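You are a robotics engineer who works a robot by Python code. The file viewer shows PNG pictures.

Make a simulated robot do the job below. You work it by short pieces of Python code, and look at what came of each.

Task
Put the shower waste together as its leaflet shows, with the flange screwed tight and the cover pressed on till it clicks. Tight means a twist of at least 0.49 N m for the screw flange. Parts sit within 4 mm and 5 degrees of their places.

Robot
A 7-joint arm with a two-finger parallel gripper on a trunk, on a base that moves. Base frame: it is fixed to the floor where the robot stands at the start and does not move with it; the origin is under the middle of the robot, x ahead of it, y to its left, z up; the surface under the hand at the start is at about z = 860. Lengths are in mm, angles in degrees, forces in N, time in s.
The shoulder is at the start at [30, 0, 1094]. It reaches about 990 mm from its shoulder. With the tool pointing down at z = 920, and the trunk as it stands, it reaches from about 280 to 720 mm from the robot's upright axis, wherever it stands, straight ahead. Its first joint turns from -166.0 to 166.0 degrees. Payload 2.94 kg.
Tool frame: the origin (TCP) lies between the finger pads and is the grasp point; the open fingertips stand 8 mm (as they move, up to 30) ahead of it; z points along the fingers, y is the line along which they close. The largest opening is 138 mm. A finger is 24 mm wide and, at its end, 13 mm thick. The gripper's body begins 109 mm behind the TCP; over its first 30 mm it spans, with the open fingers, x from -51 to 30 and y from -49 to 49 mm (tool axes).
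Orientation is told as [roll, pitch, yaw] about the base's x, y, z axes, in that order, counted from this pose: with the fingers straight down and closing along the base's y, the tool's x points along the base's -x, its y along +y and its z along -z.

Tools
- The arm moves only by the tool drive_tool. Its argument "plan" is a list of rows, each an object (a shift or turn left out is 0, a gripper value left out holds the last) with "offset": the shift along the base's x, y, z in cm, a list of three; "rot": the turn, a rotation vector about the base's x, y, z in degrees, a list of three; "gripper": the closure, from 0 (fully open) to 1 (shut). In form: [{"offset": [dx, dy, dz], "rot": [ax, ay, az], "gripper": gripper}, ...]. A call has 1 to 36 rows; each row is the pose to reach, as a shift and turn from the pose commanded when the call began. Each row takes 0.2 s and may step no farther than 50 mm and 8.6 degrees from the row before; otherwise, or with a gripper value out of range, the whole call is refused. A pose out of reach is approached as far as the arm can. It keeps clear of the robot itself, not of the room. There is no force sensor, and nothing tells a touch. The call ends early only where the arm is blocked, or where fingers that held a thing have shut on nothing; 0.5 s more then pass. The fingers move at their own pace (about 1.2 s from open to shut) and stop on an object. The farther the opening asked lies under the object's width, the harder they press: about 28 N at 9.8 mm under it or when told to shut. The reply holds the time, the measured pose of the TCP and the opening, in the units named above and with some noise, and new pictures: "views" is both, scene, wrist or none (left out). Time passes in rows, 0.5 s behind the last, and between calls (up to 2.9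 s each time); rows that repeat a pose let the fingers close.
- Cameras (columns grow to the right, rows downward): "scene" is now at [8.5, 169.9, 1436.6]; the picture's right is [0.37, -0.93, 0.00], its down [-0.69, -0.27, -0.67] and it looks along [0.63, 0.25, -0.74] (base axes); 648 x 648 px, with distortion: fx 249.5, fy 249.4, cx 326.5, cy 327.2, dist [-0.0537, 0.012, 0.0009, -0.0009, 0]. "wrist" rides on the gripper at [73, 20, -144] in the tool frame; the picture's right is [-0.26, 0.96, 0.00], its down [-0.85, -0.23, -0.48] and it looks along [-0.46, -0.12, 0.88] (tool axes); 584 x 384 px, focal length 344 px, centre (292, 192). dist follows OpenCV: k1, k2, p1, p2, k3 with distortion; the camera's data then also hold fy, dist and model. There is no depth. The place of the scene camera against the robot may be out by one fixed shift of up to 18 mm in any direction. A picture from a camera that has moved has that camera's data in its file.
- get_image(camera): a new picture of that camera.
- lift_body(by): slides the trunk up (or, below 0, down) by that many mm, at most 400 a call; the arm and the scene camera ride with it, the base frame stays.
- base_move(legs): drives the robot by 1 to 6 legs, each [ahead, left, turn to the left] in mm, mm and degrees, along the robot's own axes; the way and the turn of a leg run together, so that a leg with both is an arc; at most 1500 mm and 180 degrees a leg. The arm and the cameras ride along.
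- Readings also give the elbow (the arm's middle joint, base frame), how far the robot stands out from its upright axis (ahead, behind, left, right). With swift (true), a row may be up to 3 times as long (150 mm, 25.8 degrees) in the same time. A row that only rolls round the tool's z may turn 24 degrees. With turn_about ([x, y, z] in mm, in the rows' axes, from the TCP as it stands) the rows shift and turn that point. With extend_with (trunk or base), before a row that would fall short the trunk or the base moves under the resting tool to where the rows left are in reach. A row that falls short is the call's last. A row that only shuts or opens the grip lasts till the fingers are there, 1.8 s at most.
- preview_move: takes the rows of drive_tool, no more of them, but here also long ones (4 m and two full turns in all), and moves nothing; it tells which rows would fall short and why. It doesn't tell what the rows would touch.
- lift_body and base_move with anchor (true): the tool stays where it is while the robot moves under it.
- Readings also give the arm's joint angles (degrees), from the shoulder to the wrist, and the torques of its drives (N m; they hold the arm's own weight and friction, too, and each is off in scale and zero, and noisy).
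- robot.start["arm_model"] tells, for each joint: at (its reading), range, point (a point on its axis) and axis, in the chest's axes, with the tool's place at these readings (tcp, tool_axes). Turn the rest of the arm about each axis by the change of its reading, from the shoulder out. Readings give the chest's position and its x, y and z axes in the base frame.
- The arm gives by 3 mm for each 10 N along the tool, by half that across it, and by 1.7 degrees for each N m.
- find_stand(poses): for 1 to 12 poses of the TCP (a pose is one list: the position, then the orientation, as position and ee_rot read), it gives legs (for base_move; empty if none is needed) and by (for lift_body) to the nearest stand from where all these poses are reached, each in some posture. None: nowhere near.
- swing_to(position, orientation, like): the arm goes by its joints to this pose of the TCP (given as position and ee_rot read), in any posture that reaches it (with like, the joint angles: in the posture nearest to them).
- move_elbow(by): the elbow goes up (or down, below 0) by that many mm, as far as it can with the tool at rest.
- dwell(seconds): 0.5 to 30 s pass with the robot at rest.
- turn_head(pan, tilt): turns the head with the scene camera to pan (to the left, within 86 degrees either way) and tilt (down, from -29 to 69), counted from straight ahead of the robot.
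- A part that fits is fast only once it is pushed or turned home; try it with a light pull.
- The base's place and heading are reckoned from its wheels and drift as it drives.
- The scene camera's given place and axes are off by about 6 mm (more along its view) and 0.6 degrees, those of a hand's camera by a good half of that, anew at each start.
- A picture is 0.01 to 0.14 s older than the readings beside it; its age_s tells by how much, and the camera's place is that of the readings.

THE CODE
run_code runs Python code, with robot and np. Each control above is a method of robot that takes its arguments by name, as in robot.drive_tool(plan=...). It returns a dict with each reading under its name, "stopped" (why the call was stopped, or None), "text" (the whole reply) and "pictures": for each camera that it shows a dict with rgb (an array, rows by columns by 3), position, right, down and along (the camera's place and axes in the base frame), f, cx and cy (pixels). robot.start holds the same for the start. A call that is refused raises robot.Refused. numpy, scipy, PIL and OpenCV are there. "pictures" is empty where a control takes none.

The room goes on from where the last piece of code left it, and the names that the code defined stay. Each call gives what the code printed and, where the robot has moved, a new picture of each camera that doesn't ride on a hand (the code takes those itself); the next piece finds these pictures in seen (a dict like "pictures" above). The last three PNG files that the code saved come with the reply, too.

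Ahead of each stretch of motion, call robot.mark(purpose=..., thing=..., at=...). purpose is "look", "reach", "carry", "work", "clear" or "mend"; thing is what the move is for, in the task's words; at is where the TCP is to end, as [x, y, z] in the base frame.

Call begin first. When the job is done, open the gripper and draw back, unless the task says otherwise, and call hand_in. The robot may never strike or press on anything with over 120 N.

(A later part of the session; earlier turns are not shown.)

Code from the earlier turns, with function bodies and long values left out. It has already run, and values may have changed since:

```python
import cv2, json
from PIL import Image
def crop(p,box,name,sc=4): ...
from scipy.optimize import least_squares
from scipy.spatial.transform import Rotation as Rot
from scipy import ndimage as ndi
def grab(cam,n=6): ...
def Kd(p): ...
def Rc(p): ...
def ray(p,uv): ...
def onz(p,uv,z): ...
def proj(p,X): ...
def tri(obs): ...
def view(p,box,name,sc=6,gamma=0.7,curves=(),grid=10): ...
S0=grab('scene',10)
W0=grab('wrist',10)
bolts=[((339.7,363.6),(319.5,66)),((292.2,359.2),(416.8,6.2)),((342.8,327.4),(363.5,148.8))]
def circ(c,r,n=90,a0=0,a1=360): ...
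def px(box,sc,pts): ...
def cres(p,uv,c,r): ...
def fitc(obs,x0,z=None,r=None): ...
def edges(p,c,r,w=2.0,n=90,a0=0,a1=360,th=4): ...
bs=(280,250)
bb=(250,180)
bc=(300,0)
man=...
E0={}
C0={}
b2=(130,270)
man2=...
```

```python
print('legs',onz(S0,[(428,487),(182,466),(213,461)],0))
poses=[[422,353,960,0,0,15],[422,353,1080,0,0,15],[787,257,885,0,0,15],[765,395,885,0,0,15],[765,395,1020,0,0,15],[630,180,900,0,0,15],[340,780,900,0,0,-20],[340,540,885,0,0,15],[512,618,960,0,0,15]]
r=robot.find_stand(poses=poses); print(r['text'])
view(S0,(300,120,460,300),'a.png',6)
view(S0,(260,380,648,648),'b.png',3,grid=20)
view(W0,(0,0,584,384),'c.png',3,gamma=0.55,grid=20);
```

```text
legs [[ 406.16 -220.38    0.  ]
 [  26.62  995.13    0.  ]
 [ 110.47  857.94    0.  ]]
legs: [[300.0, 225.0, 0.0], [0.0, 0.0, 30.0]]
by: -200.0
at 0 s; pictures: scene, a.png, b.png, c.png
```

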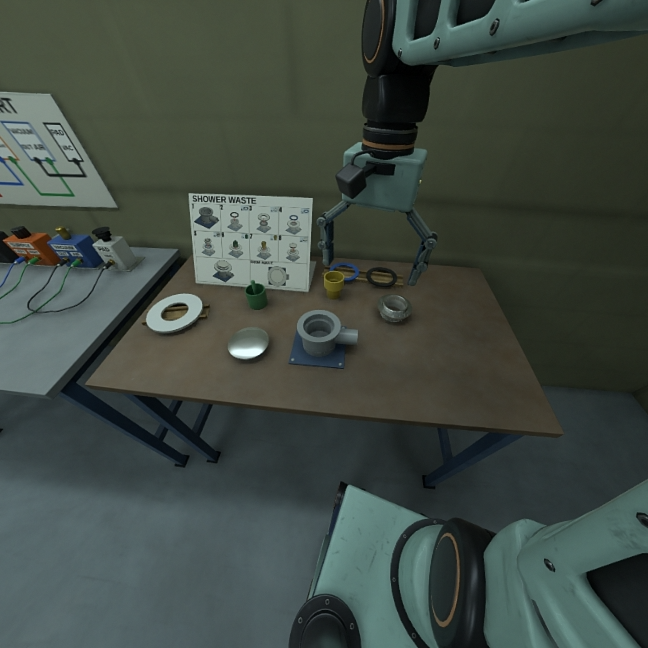

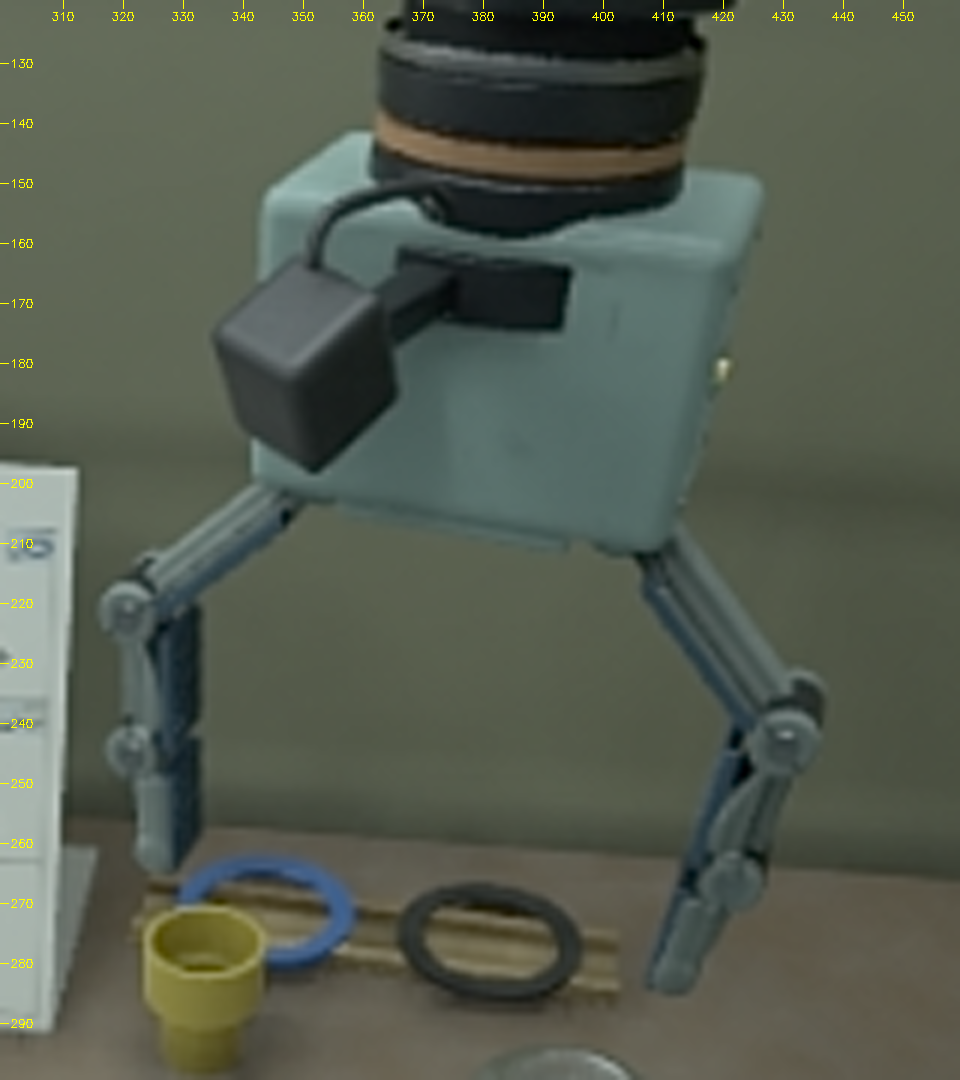

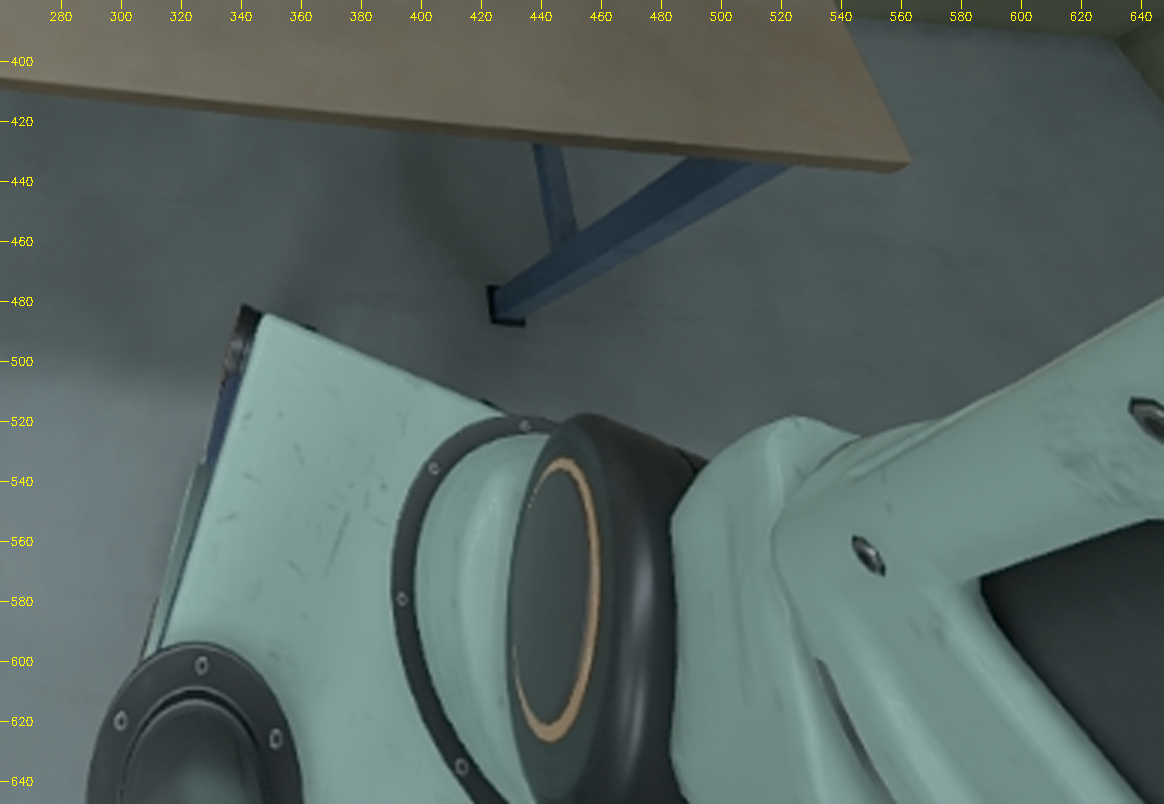

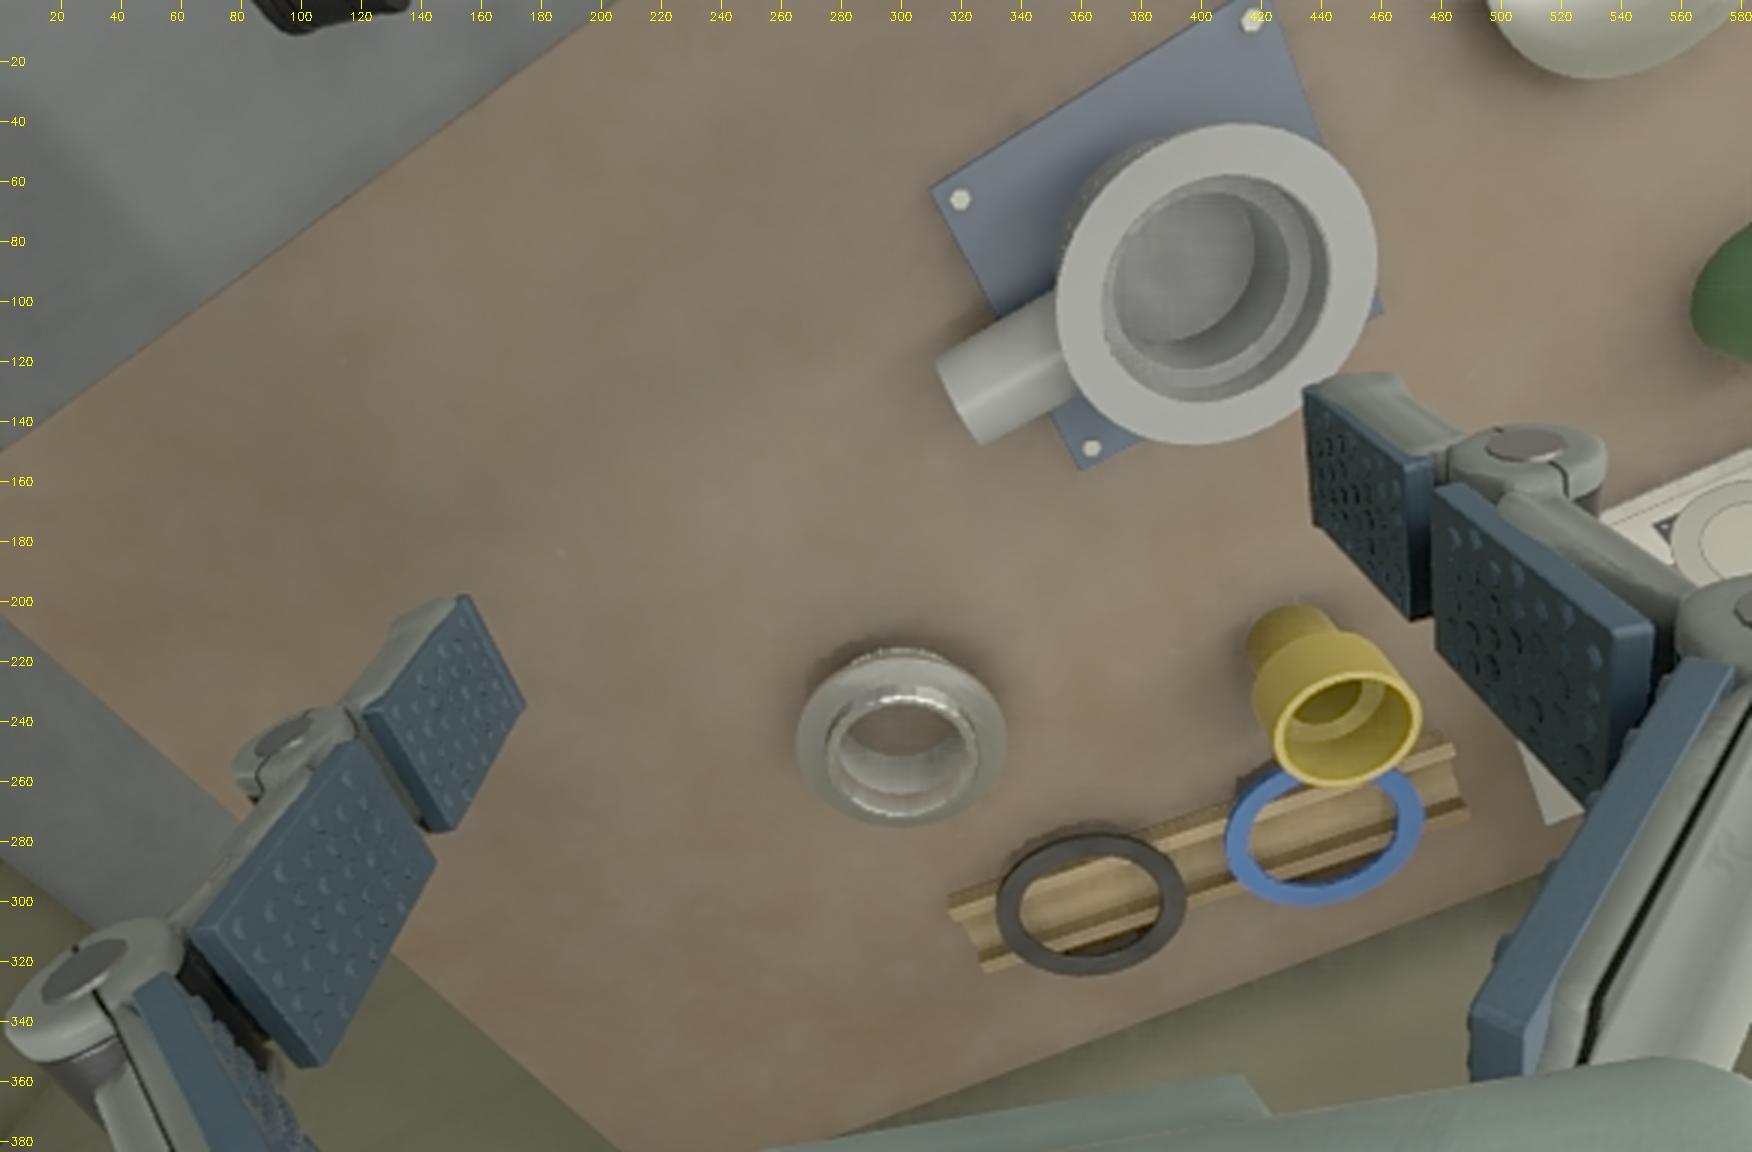

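```python
b3=(260,380)
uv=px(b3,3,[(525,414),(460,436),(420,478),(392,560),(398,650),(425,730),(465,795)])
uv2=px(b3,3,[(87,790),(110,700),(200,643),(280,700),(303,790)])
for z in (200,300,400,500,600,700,800,900):
    X=onz(S0,uv,z); print(z,fitc([(S0,uv)],np.r_[0,0,z,100],z=z),fitc([(S0,uv2)],np.r_[onz(S0,uv2,z).mean(0),40],z=z)[0],onz(S0,px(b3,3,[(266,314),(505,412)]),z).ravel())
AM=robot.start['arm_model']
def fk(q):
    R=np.eye(3);t=np.zeros(3);pts=[]
    for i in range(7):
        a=np.array(AM['axis'][i]);p=np.array(AM['point'][i]);Ri=Rot.from_rotvec(a/np.linalg.norm(a)*np.radians(q[i]-AM['at'][i])).as_matrix()
        pts.append(R@p+t)
        t=R@(p-Ri@p)+t;R=R@Ri
    return R@np.array(AM['tcp'])+t,R@np.array(AM['tool_axes']).T,pts
for d in (680,700,715,730,745):
    r=robot.preview_move(plan=[{'offset':[(d-375.4)/10,-23.6,(890-1182.7)/10],'rot':[0,0,80]}]); print(d,r['text'])
for ps in ([[787,257,885,0,0,100],[765,395,885,0,0,100]],[[340,780,900,0,0,-20]]):
    print(robot.find_stand(poses=ps)['text'])
```

```text
200 (array([-14677.94, 468657.5 ,    200.  , 469017.92]), np.float64(11.800501263165042)) [-218.8    85.83  200.    115.75] [ 238.68  159.76  200.    242.39 -179.23  200.  ]
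300 (array([-14972.04, 477290.04,    300.  , 477631.17]), np.float64(11.799913019647391)) [-200.42   92.63  300.    106.39] [ 220.06  160.58  300.    223.48 -151.    300.  ]
400 (array([-12110.01, 386588.63,    400.  , 386860.34]), np.float64(11.800525812860428)) [-182.04   99.43  400.     97.03] [ 201.45  161.4   400.    204.56 -122.77  400.  ]
500 (array([-12051.43, 384522.21,    500.  , 384768.82]), np.float64(11.80008700243078)) [-163.66  106.23  500.     87.67] [182.83 162.22 500.   185.65 -94.53 500.  ]
600 (array([  44.26, -123.98,  600.  ,  131.75]), np.float64(0.5132381823508323)) [-145.27  113.03  600.     78.31] [164.22 163.04 600.   166.73 -66.3  600.  ]
700 (array([ 39.98, -88.85, 700.  , 116.  ]), np.float64(0.5132096071672038)) [-126.89  119.83  700.     68.95] [145.61 163.86 700.   147.82 -38.07 700.  ]
800 (array([ 35.71, -53.72, 800.  , 100.25]), np.float64(0.513145127490548)) [-108.51  126.62  800.     59.59] [126.99 164.68 800.   128.91  -9.83 800.  ]
900 (array([ 31.43, -18.6 , 900.  ,  84.5 ]), np.float64(0.513216712722621)) [-90.13 133.42 900.    50.23] [108.38 165.5  900.   109.99  18.4  900.  ]
680 every row is in reach
700 every row is in reach
715 every row is in reach
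730 every row is in reach
745 would fall short: row 1 (row 1: the arm is stretched; short by 8.0 mm and 1.0 degrees; the last pose is in reach with the trunk moved by 50.0 mm; with extend_with the robot looks for a place from which the rows are in reach)
legs: [[300.0, 150.0, 0.0], [0.0, 0.0, 15.0]]
by: -200.0
legs: [[0.0, 300.0, 0.0]]
by: 0.0
at 0 s; pictures: scene
```

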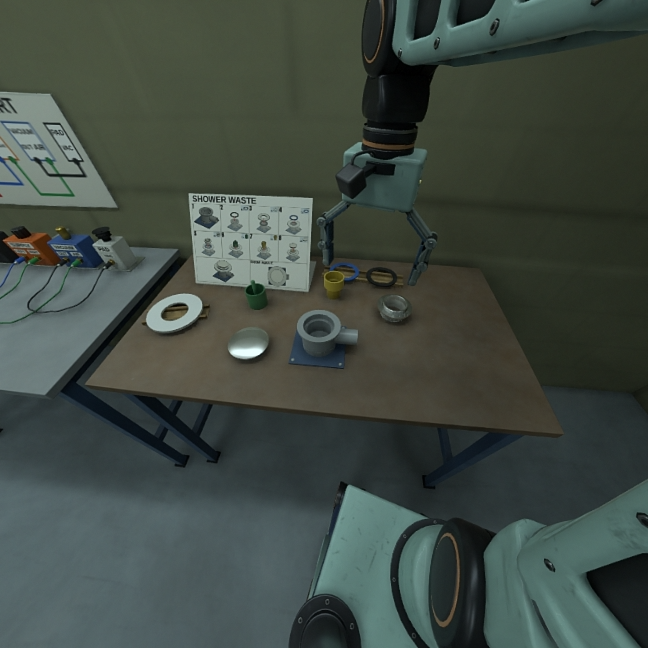

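```python
A=onz(W0,px((0,0),3,[(3,452),(612,3)]),860);B=onz(S0,[(86,385),(562,434)],860)
for P in (A,B):
    d=P[1]-P[0]; d=d[:2]/np.linalg.norm(d); n=np.array([d[1],-d[0]]); n*=np.sign(n[0]); print(P,np.degrees(np.arctan2(n[1],n[0])),P[:,:2]@n)
# finger tip corners as seen by the wrist camera vs. nominal
def Rtool(e): return Rot.from_euler('xyz',e,degrees=True).as_matrix()@np.diag([-1,1,-1.])
R0=Rtool(robot.start['ee_rot']);p0=np.array(robot.start['position'])
print('cam in tool',R0.T@(W0['position']-p0),Rc(W0)@R0)
tips=np.array([[12,-69,8],[-12,-69,8],[12,69,8],[-12,69,8.]])
print(proj(W0,p0+tips@R0.T)); print(px((0,0),3,[(468,595),(526,706),(1303,390),(1311,523)]))
print(proj(S0,p0+tips@R0.T))
view(W0,(100,180,200,290),'a.png',9,gamma=.55)
view(W0,(415,110,515,220),'b.png',9,gamma=.55);
```

```text
[[ 368.45 -197.68  860.  ]
 [ 268.89  156.66  860.  ]] 15.694437131768224 [301.24 301.24]
[[  67.58  884.03  860.  ]
 [ 386.19 -271.84  860.  ]] 15.410627899349894 [300.07 300.07]
cam in tool [  73.68   19.72 -144.09] [[-0.26  0.97  0.  ]
 [-0.85 -0.23 -0.47]
 [-0.46 -0.12  0.88]]
[[153.64 193.15]
 [173.58 231.25]
 [432.6  123.65]
 [436.21 170.22]]
[[155.5  197.83]
 [174.83 234.83]
 [433.83 129.5 ]
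 [436.5  173.83]]
[[405.68 287.46]
 [407.93 279.39]
 [329.   269.41]
 [333.65 262.49]]
at 0 s; pictures: a.png, b.png
```

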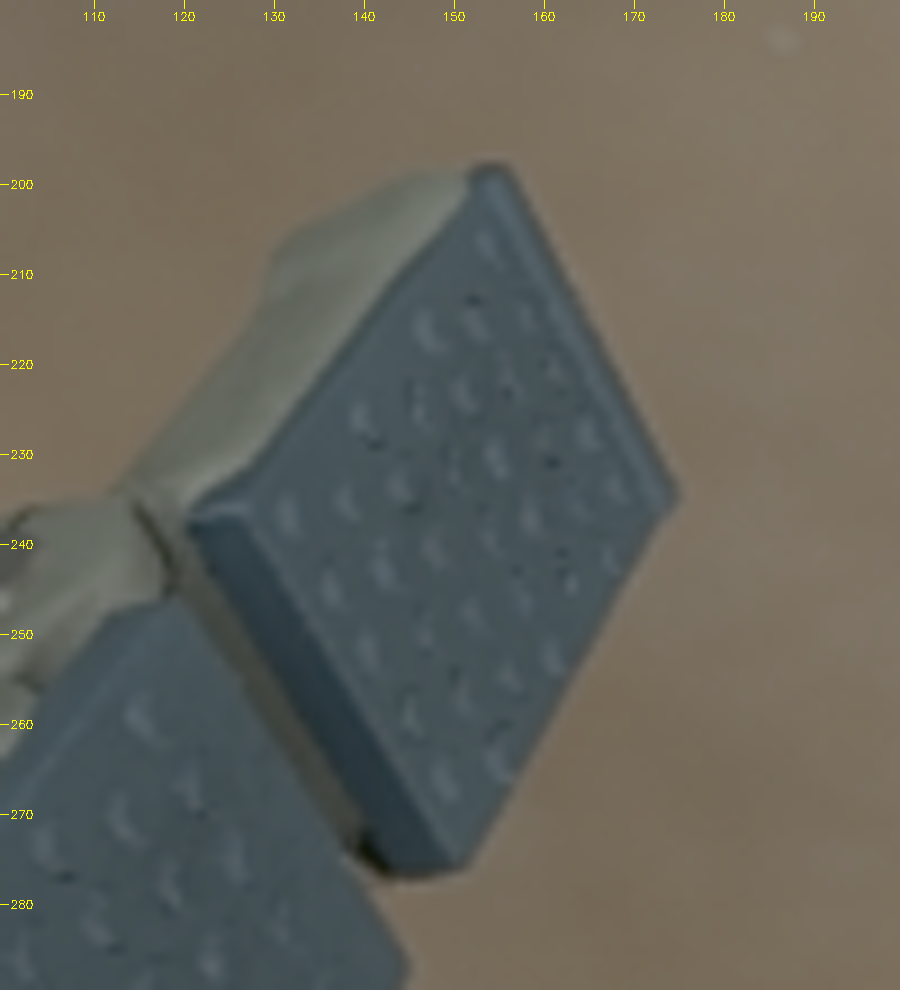

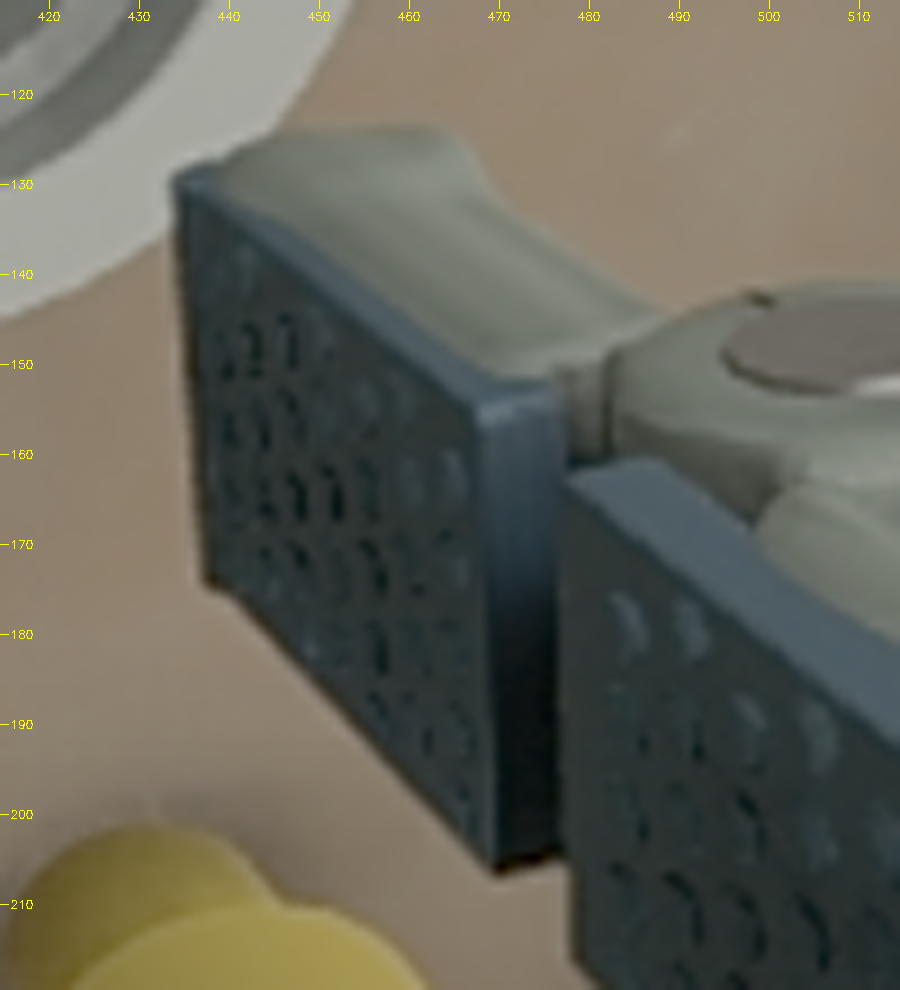

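```python
th=np.radians(15.5);U=np.array([np.cos(th),np.sin(th)]);V=np.array([-np.sin(th),np.cos(th)])
T=145*U+205*V
Vm=np.array([[np.sin(th),-(1-np.cos(th))],[1-np.cos(th),np.sin(th)]])/th
leg=np.linalg.solve(Vm,T);print(T,leg)
tcp=T+375.4*U+236*V
robot.mark(purpose='reach',thing='shower waste parts on the table',at=[float(tcp[0]),float(tcp[1]),1183.0])
r=robot.base_move(legs=[[float(leg[0]),float(leg[1]),15.5]]);print(r['text'])
robot.mark(purpose='look',thing='shower waste parts and leaflet',at=r['position'])
r=robot.turn_head(pan=-8,tilt=50);print(r['text']);last=r
S1=grab('scene',8);W1=grab('wrist',8)
view(W1,(0,0,584,384),'c.png',3,gamma=0.7,grid=20);
```

```text
[ 84.94 236.29] [116.39 223.36]
time_s: 2.7
position: [383.9, 570.7, 1183.2]
ee_rot: [0.0, 0.1, 15.7]
gripper_width: 137.9
joint angles: [0.6, 6.5, 38.6, 89.6, -4.0, 85.3, 38.2]
joint torques: [0.0, -12.56, 0.84, -5.59, 0.16, -0.06, -0.04]
elbow: [173.3, 287.1, 1450.8]
trunk travel left (down, up): [-314.0, 139.0]
robot x, y, heading: [84.1, 241.0, 16.0]
stands out: [426.0, 283.0, 329.0, 283.0]
chest position: [88.1, 241.4, 1093.4]
chest axes: [[0.9626, 0.2711, 0.0], [-0.2711, 0.9626, 0.0002], [0.0001, -0.0002, 1.0]]
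head pan, tilt: [21.5, 47.7]
time_s: 4.0
position: [383.9, 571.2, 1183.1]
ee_rot: [0.0, 0.1, 15.7]
gripper_width: 137.9
joint angles: [0.6, 6.4, 38.6, 89.6, -4.0, 85.3, 38.1]
joint torques: [-0.35, -12.18, 0.78, -5.73, 0.04, 0.01, 0.04]
elbow: [173.3, 287.1, 1450.8]
trunk travel left (down, up): [-314.0, 139.0]
robot x, y, heading: [84.2, 241.3, 16.0]
stands out: [426.0, 283.0, 329.0, 283.0]
chest position: [88.2, 241.8, 1093.4]
chest axes: [[0.9625, 0.2712, 0.0], [-0.2712, 0.9625, 0.0], [0.0, 0.0, 1.0]]
head pan, tilt: [-7.9, 49.9]
at 4 s; pictures: scene, c.png
```

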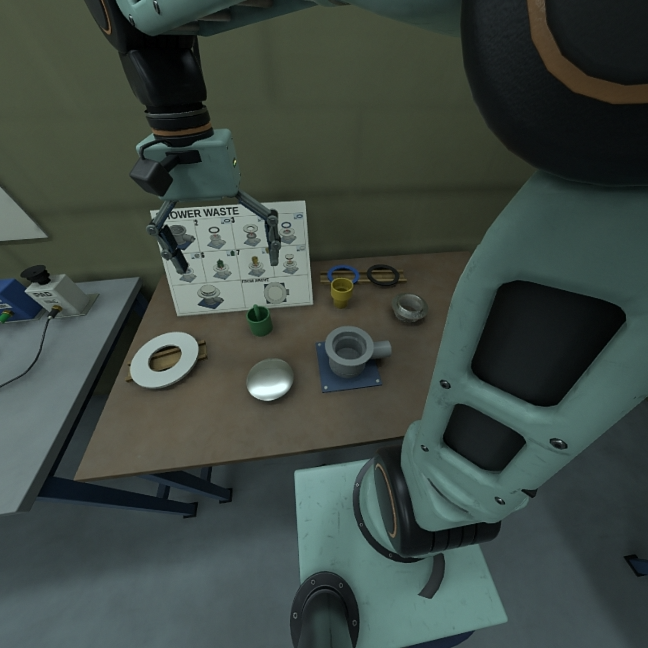

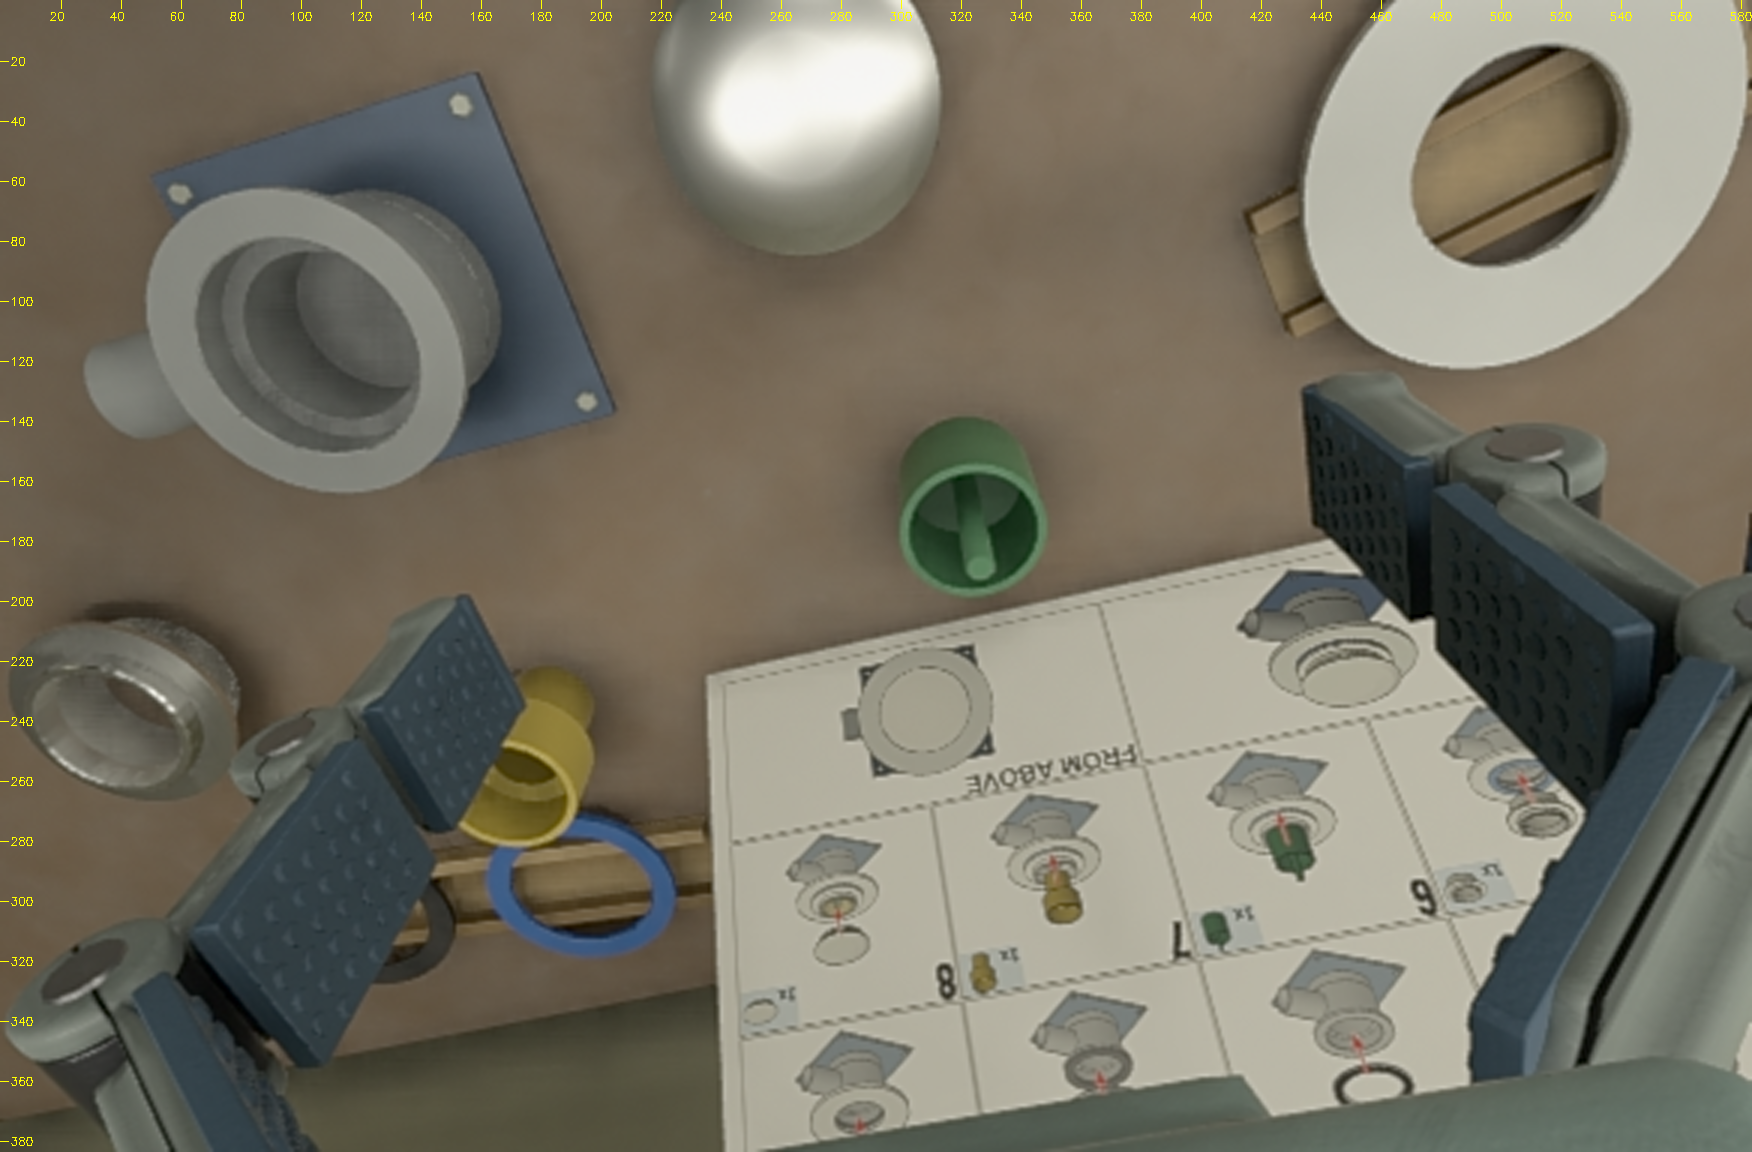

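```python
im=view(W1,(230,170,540,384),None,5,gamma=1,grid=0);Image.fromarray(im[::-1,::-1]).save('a.png')
o=(0,0)
man1={
'bodyO':px(o,3,[(147,305),(275,187),(466,385),(345,493)]),
'bodyI':px(o,3,[(195,320),(280,237),(421,375),(335,452)]),
'yel':px(o,3,[(458,820),(525,847),(579,800),(520,742)]),
'bluO':px(o,3,[(487,885),(590,957),(676,895)]),
'whO':px(o,3,[(1303,200),(1460,369),(1747,40),(1390,10),(1640,275)]),
'whI':px(o,3,[(1411,190),(1490,267),(1631,125),(1550,45)]),
'grT':px(o,3,[(900,530),(975,597),(1048,527),(972,464)]),
'cov':px(o,3,[(653,95),(800,255),(941,100),(690,205),(900,205)]),
'flO':px(o,3,[(9,690),(150,801),(236,735),(90,621)]),
}
for k in ('bodyO','bodyI','yel','bluO','flO'):
    print(k,fitc([(W0,man[k][1][1]),(W1,man1[k])],C0[k]))
print(tri([(W0,(319.5,66)),(W1,(59.5,64))]),tri([(W0,(416.8,6.2)),(W1,(153,34.5))]))
for k,z in (('whO',882),('whI',882),('grT',920),('cov',875)):
    X=onz(W1,man1[k],z);print(k,fitc([(W1,man1[k])],np.r_[X.mean(0),40],z=z))
view(S1,(120,255,440,410),'b.png',5)
view(W1,(280,120,370,215),'c.png',9);
```

```text
bodyO (array([423.1 , 354.66, 934.99,  59.5 ]), np.float64(0.09103972432009141))
bodyI (array([422.55, 354.76, 934.94,  42.15]), np.float64(0.14752548917730407))
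yel (array([647.56, 393.99, 929.19,  34.03]), np.float64(0.16030425892198097))
bluO (array([773.83, 398.18, 868.74,  56.61]), np.float64(0.03275410308391413))
flO (array([634.99, 179.4 , 883.44,  56.81]), np.float64(0.2812265475816489))
(array([377.44, 272.81, 856.13]), [np.float64(0.16686535089430662), np.float64(0.1668653508942405)]) (array([341.42, 400.59, 858.01]), [np.float64(0.22847552480760083), np.float64(0.22847552480762356)])
whO (array([357.24, 832.02, 882.  ,  85.48]), np.float64(0.4551140127687345))
whI (array([357.1 , 831.66, 882.  ,  42.06]), np.float64(0.3705843709709743))
grT (array([506.38, 616.41, 920.  ,  32.41]), np.float64(0.008994925752347817))
cov (array([340.17, 540.47, 875.  ,  57.3 ]), np.float64(0.3811832651426651))
at 4 s; pictures: a.png, b.png, c.png
```

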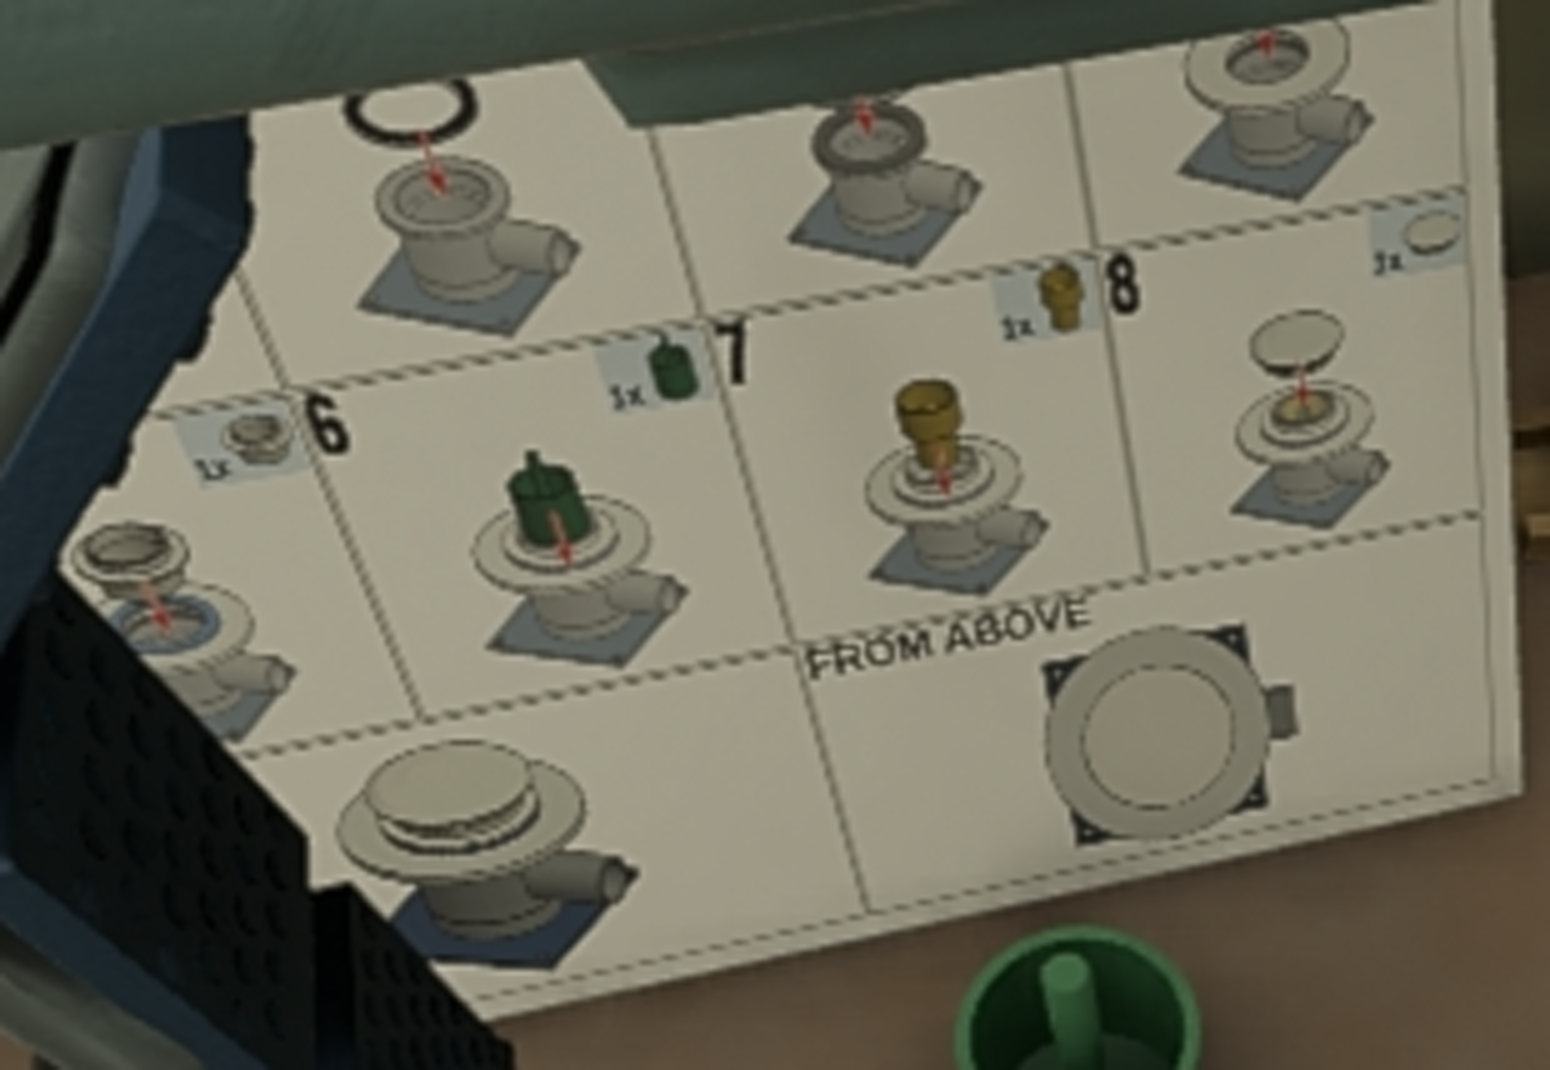

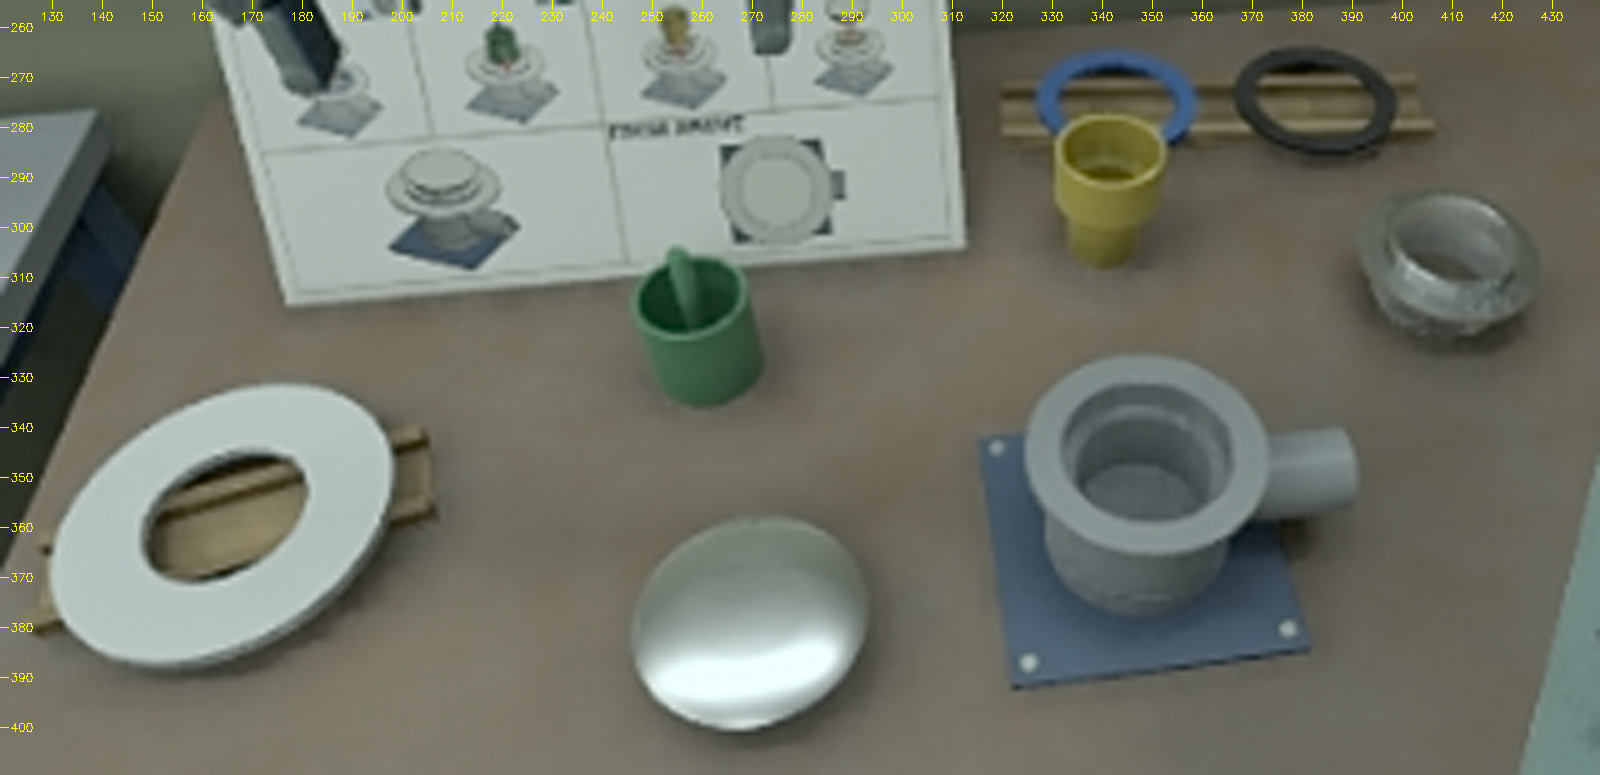

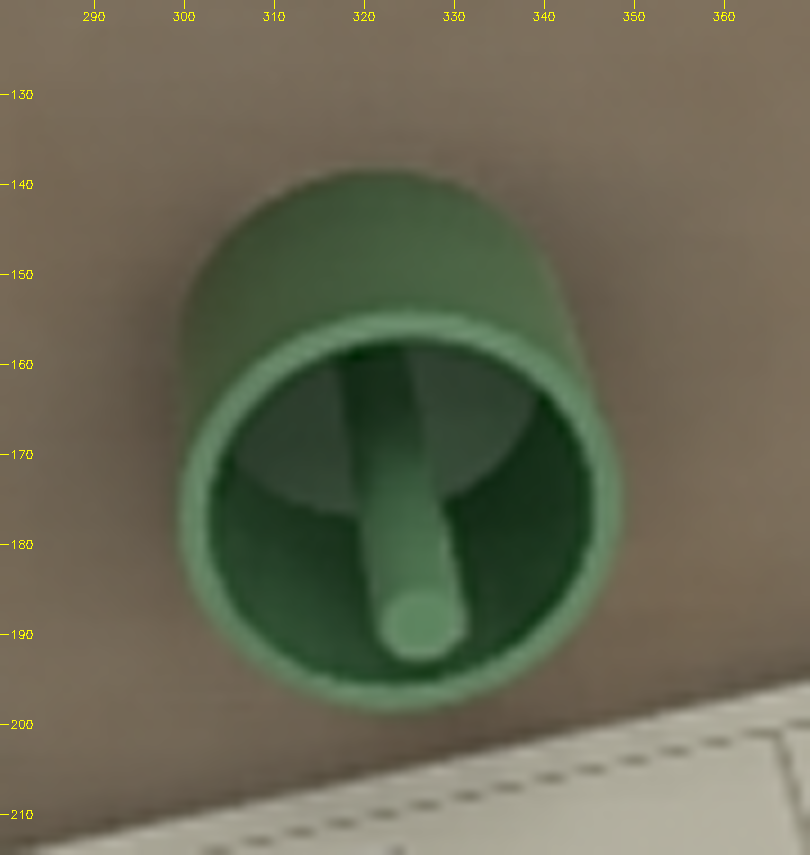

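```python
class St: pass
st=St(); st.p=np.array([383.9,571.0,1183.1]); st.R=Rot.from_euler('xyz',[0.0,0.08,15.7],degrees=True); st.g=0.0
LOG=[]
def gw(w): return float(np.clip(1-w/138.0,0,1))
def YAW(y): return Rot.from_euler('z',y,degrees=True)
def mkrows(P,RV,G): return [{'offset':[float(v) for v in (p-st.p)/10],'rot':[float(v) for v in rv],'gripper':float(g)} for p,rv,g in zip(P,RV,G)]
def send(rows,**kw):
    global last
    r=robot.drive_tool(plan=rows,**kw); last=r
    st.p=st.p+10*np.array(rows[-1]['offset']); st.R=Rot.from_rotvec(rows[-1]['rot'],degrees=True)*st.R; st.g=rows[-1]['gripper']
    LOG.append((st.p.copy(),st.R,st.g,r))
    print('t',r['time_s'],'cmd',st.p,st.R.as_euler('xyz',degrees=True),'| got',r['position'],r['ee_rot'],'w',r['gripper_width'],'\n  q',r['joint angles'],'tau',r['joint torques'],'chest z',r['chest position'][2])
    if r['stopped']: print('STOPPED',r['text'])
    return r
def path(pts,rad=40):
    pts=[st.p.copy()]+[np.array(p,float) for p in pts]; out=[pts[0]]
    for i in range(1,len(pts)-1):
        a,b,c=pts[i-1:i+2]; la=np.linalg.norm(a-b);lc=np.linalg.norm(c-b)
        A=b+(a-b)/la*min(rad,la*.5);C=b+(c-b)/lc*min(rad,lc*.5)
        for t in np.linspace(0,1,15): out.append((1-t)**2*A+2*t*(1-t)*b+t*t*C)
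    out.append(pts[-1]); out=np.array(out); s=np.r_[0,np.cumsum(np.linalg.norm(np.diff(out,axis=0),axis=1))]
    return out,s
def plan(pts,yaw=None,R=None,g=None,step=38,rad=40,rspan=(0,1),gspan=(0,1),nmin=2,dyaw=None,rstep=7.8):
    out,s=path(pts,rad); L=s[-1]
    if yaw is not None: R=YAW(yaw)
    rv=np.zeros(3) if R is None else (R*st.R.inv()).as_rotvec(degrees=True)
    if dyaw is not None: rv=np.array([0,0,dyaw],float)
    for n in range(nmin,37):
        k=np.arange(n)+.5; v=np.minimum(1,np.minimum(k/2.5,(n-k)/3.5)); u=np.cumsum(v)/v.sum()
        ur=np.clip((u-rspan[0])/(rspan[1]-rspan[0]),0,1)
        if np.diff(np.r_[0,u]).max()*L<=step and np.diff(np.r_[0,ur]).max()*np.linalg.norm(rv)<=rstep: break
    P=np.stack([np.interp(u*L,s,out[:,k]) for k in range(3)],1)
    ug=np.clip((u-gspan[0])/(gspan[1]-gspan[0]),0,1); G=st.g+ug*((st.g if g is None else g)-st.g)
    return mkrows(P,ur[:,None]*rv,G)
def go(pts,**k): return send(plan(pts,**k))
def grip(g): return send([{'offset':[0,0,0],'rot':[0,0,0],'gripper':float(g)}])
WS={1:W1}; W1['rd']=last; W0['rd']=robot.start
def look(n=6,name='w.png',sc=3):
    p=grab('wrist',n);p['rd']=last;i=max(WS)+1;WS[i]=p;print('wrist view',i)
    if name: view(p,(0,0,584,384),name,sc,gamma=0.7,grid=20)
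    return p
rows=plan([[490,385,1095]],yaw=12,g=gw(126),gspan=(0,.01))
print(len(rows),robot.preview_move(plan=rows)['text'])
robot.mark(purpose='reach',thing='black seal ring',at=[795,257,885])
send(rows);W2=look()
```

```text
10 every row is in reach
t 6.5 cmd [ 490.  385. 1095.] [ 0.  0. 12.] | got [490.9, 384.0, 1095.7] [0.0, 0.1, 12.3] w 126.1 
  q [17.6, 4.0, 22.6, 105.7, -1.6, 70.6, 8.9] tau [-0.53, -11.89, 0.45, -5.88, -0.05, -0.06, 0.04] chest z 1093.4
wrist view 2
at 6 s; pictures: scene, w.png
```

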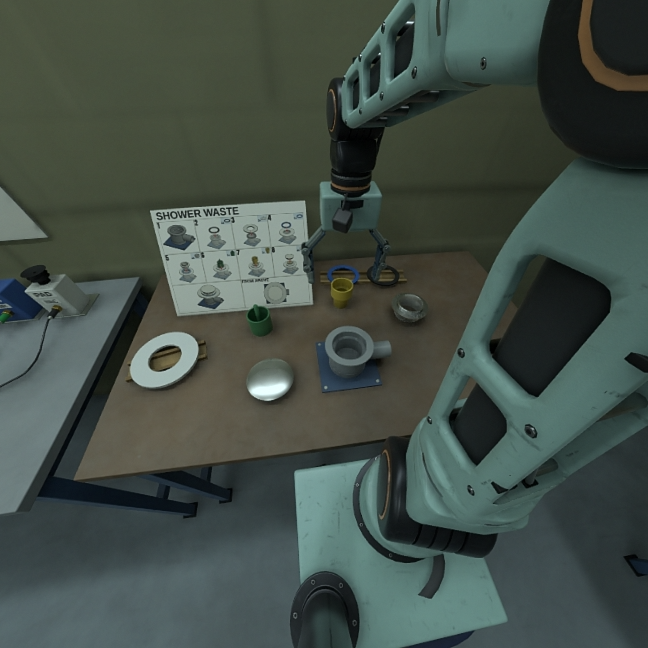

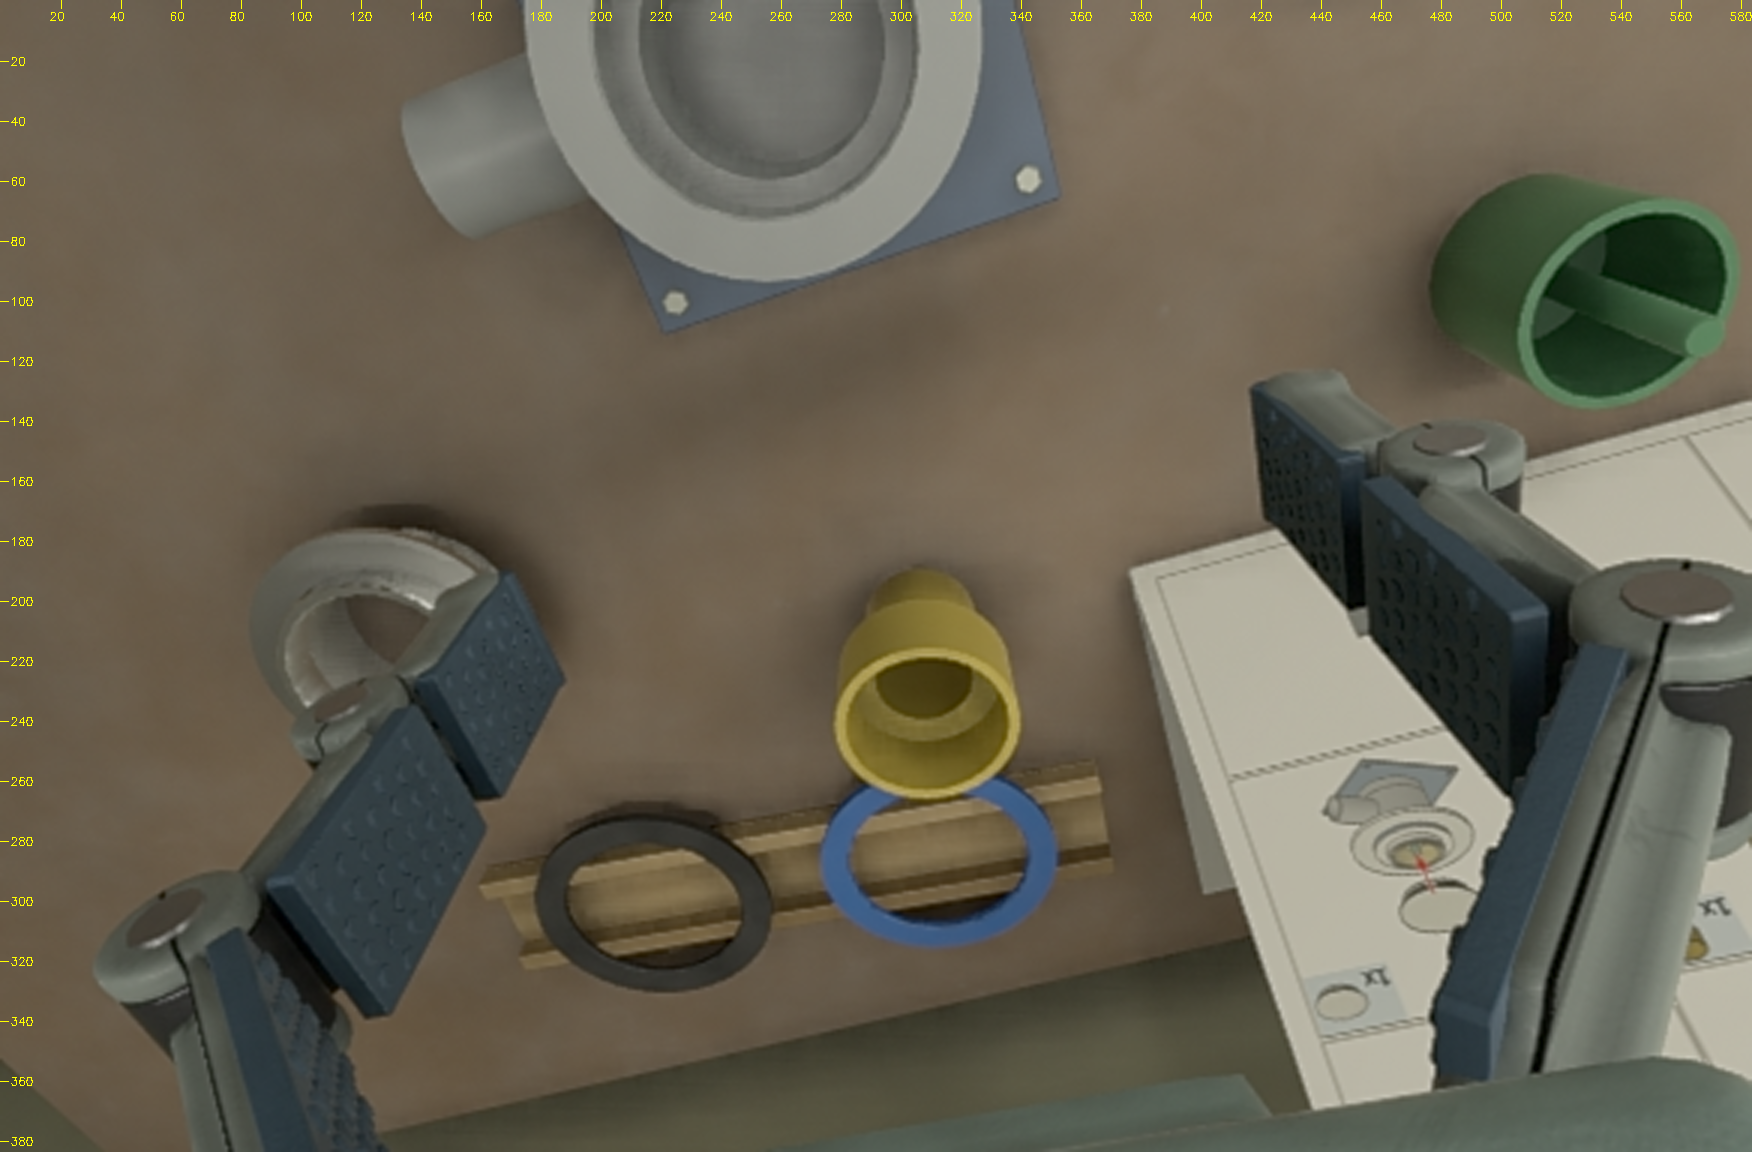

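```python
uv2=px(o,3,[(535,895),(665,993),(772,910)])
print(fitc([(W0,man['blkO'][1][1]),(W2,uv2)],[790,257,875,56]))
rows=plan([[760,265,990],[785,257,945]],yaw=9.5)
print(len(rows),robot.preview_move(plan=rows)['text'])
send(rows);W3=look()
```

```text
(array([808.9 , 256.86, 858.66,  59.56]), np.float64(0.1285383931757143))
13 every row is in reach
t 9.4 cmd [785. 257. 945.] [0.  0.  9.5] | got [786.1, 256.0, 942.7] [0.1, 0.0, 9.7] w 126.1 
  q [21.0, 57.6, 14.7, 46.2, -12.5, 77.2, -4.1] tau [-0.21, -29.64, 1.35, -5.25, -0.03, -0.03, 0.07] chest z 1093.4
wrist view 3
at 9 s; pictures: scene, w.png
```

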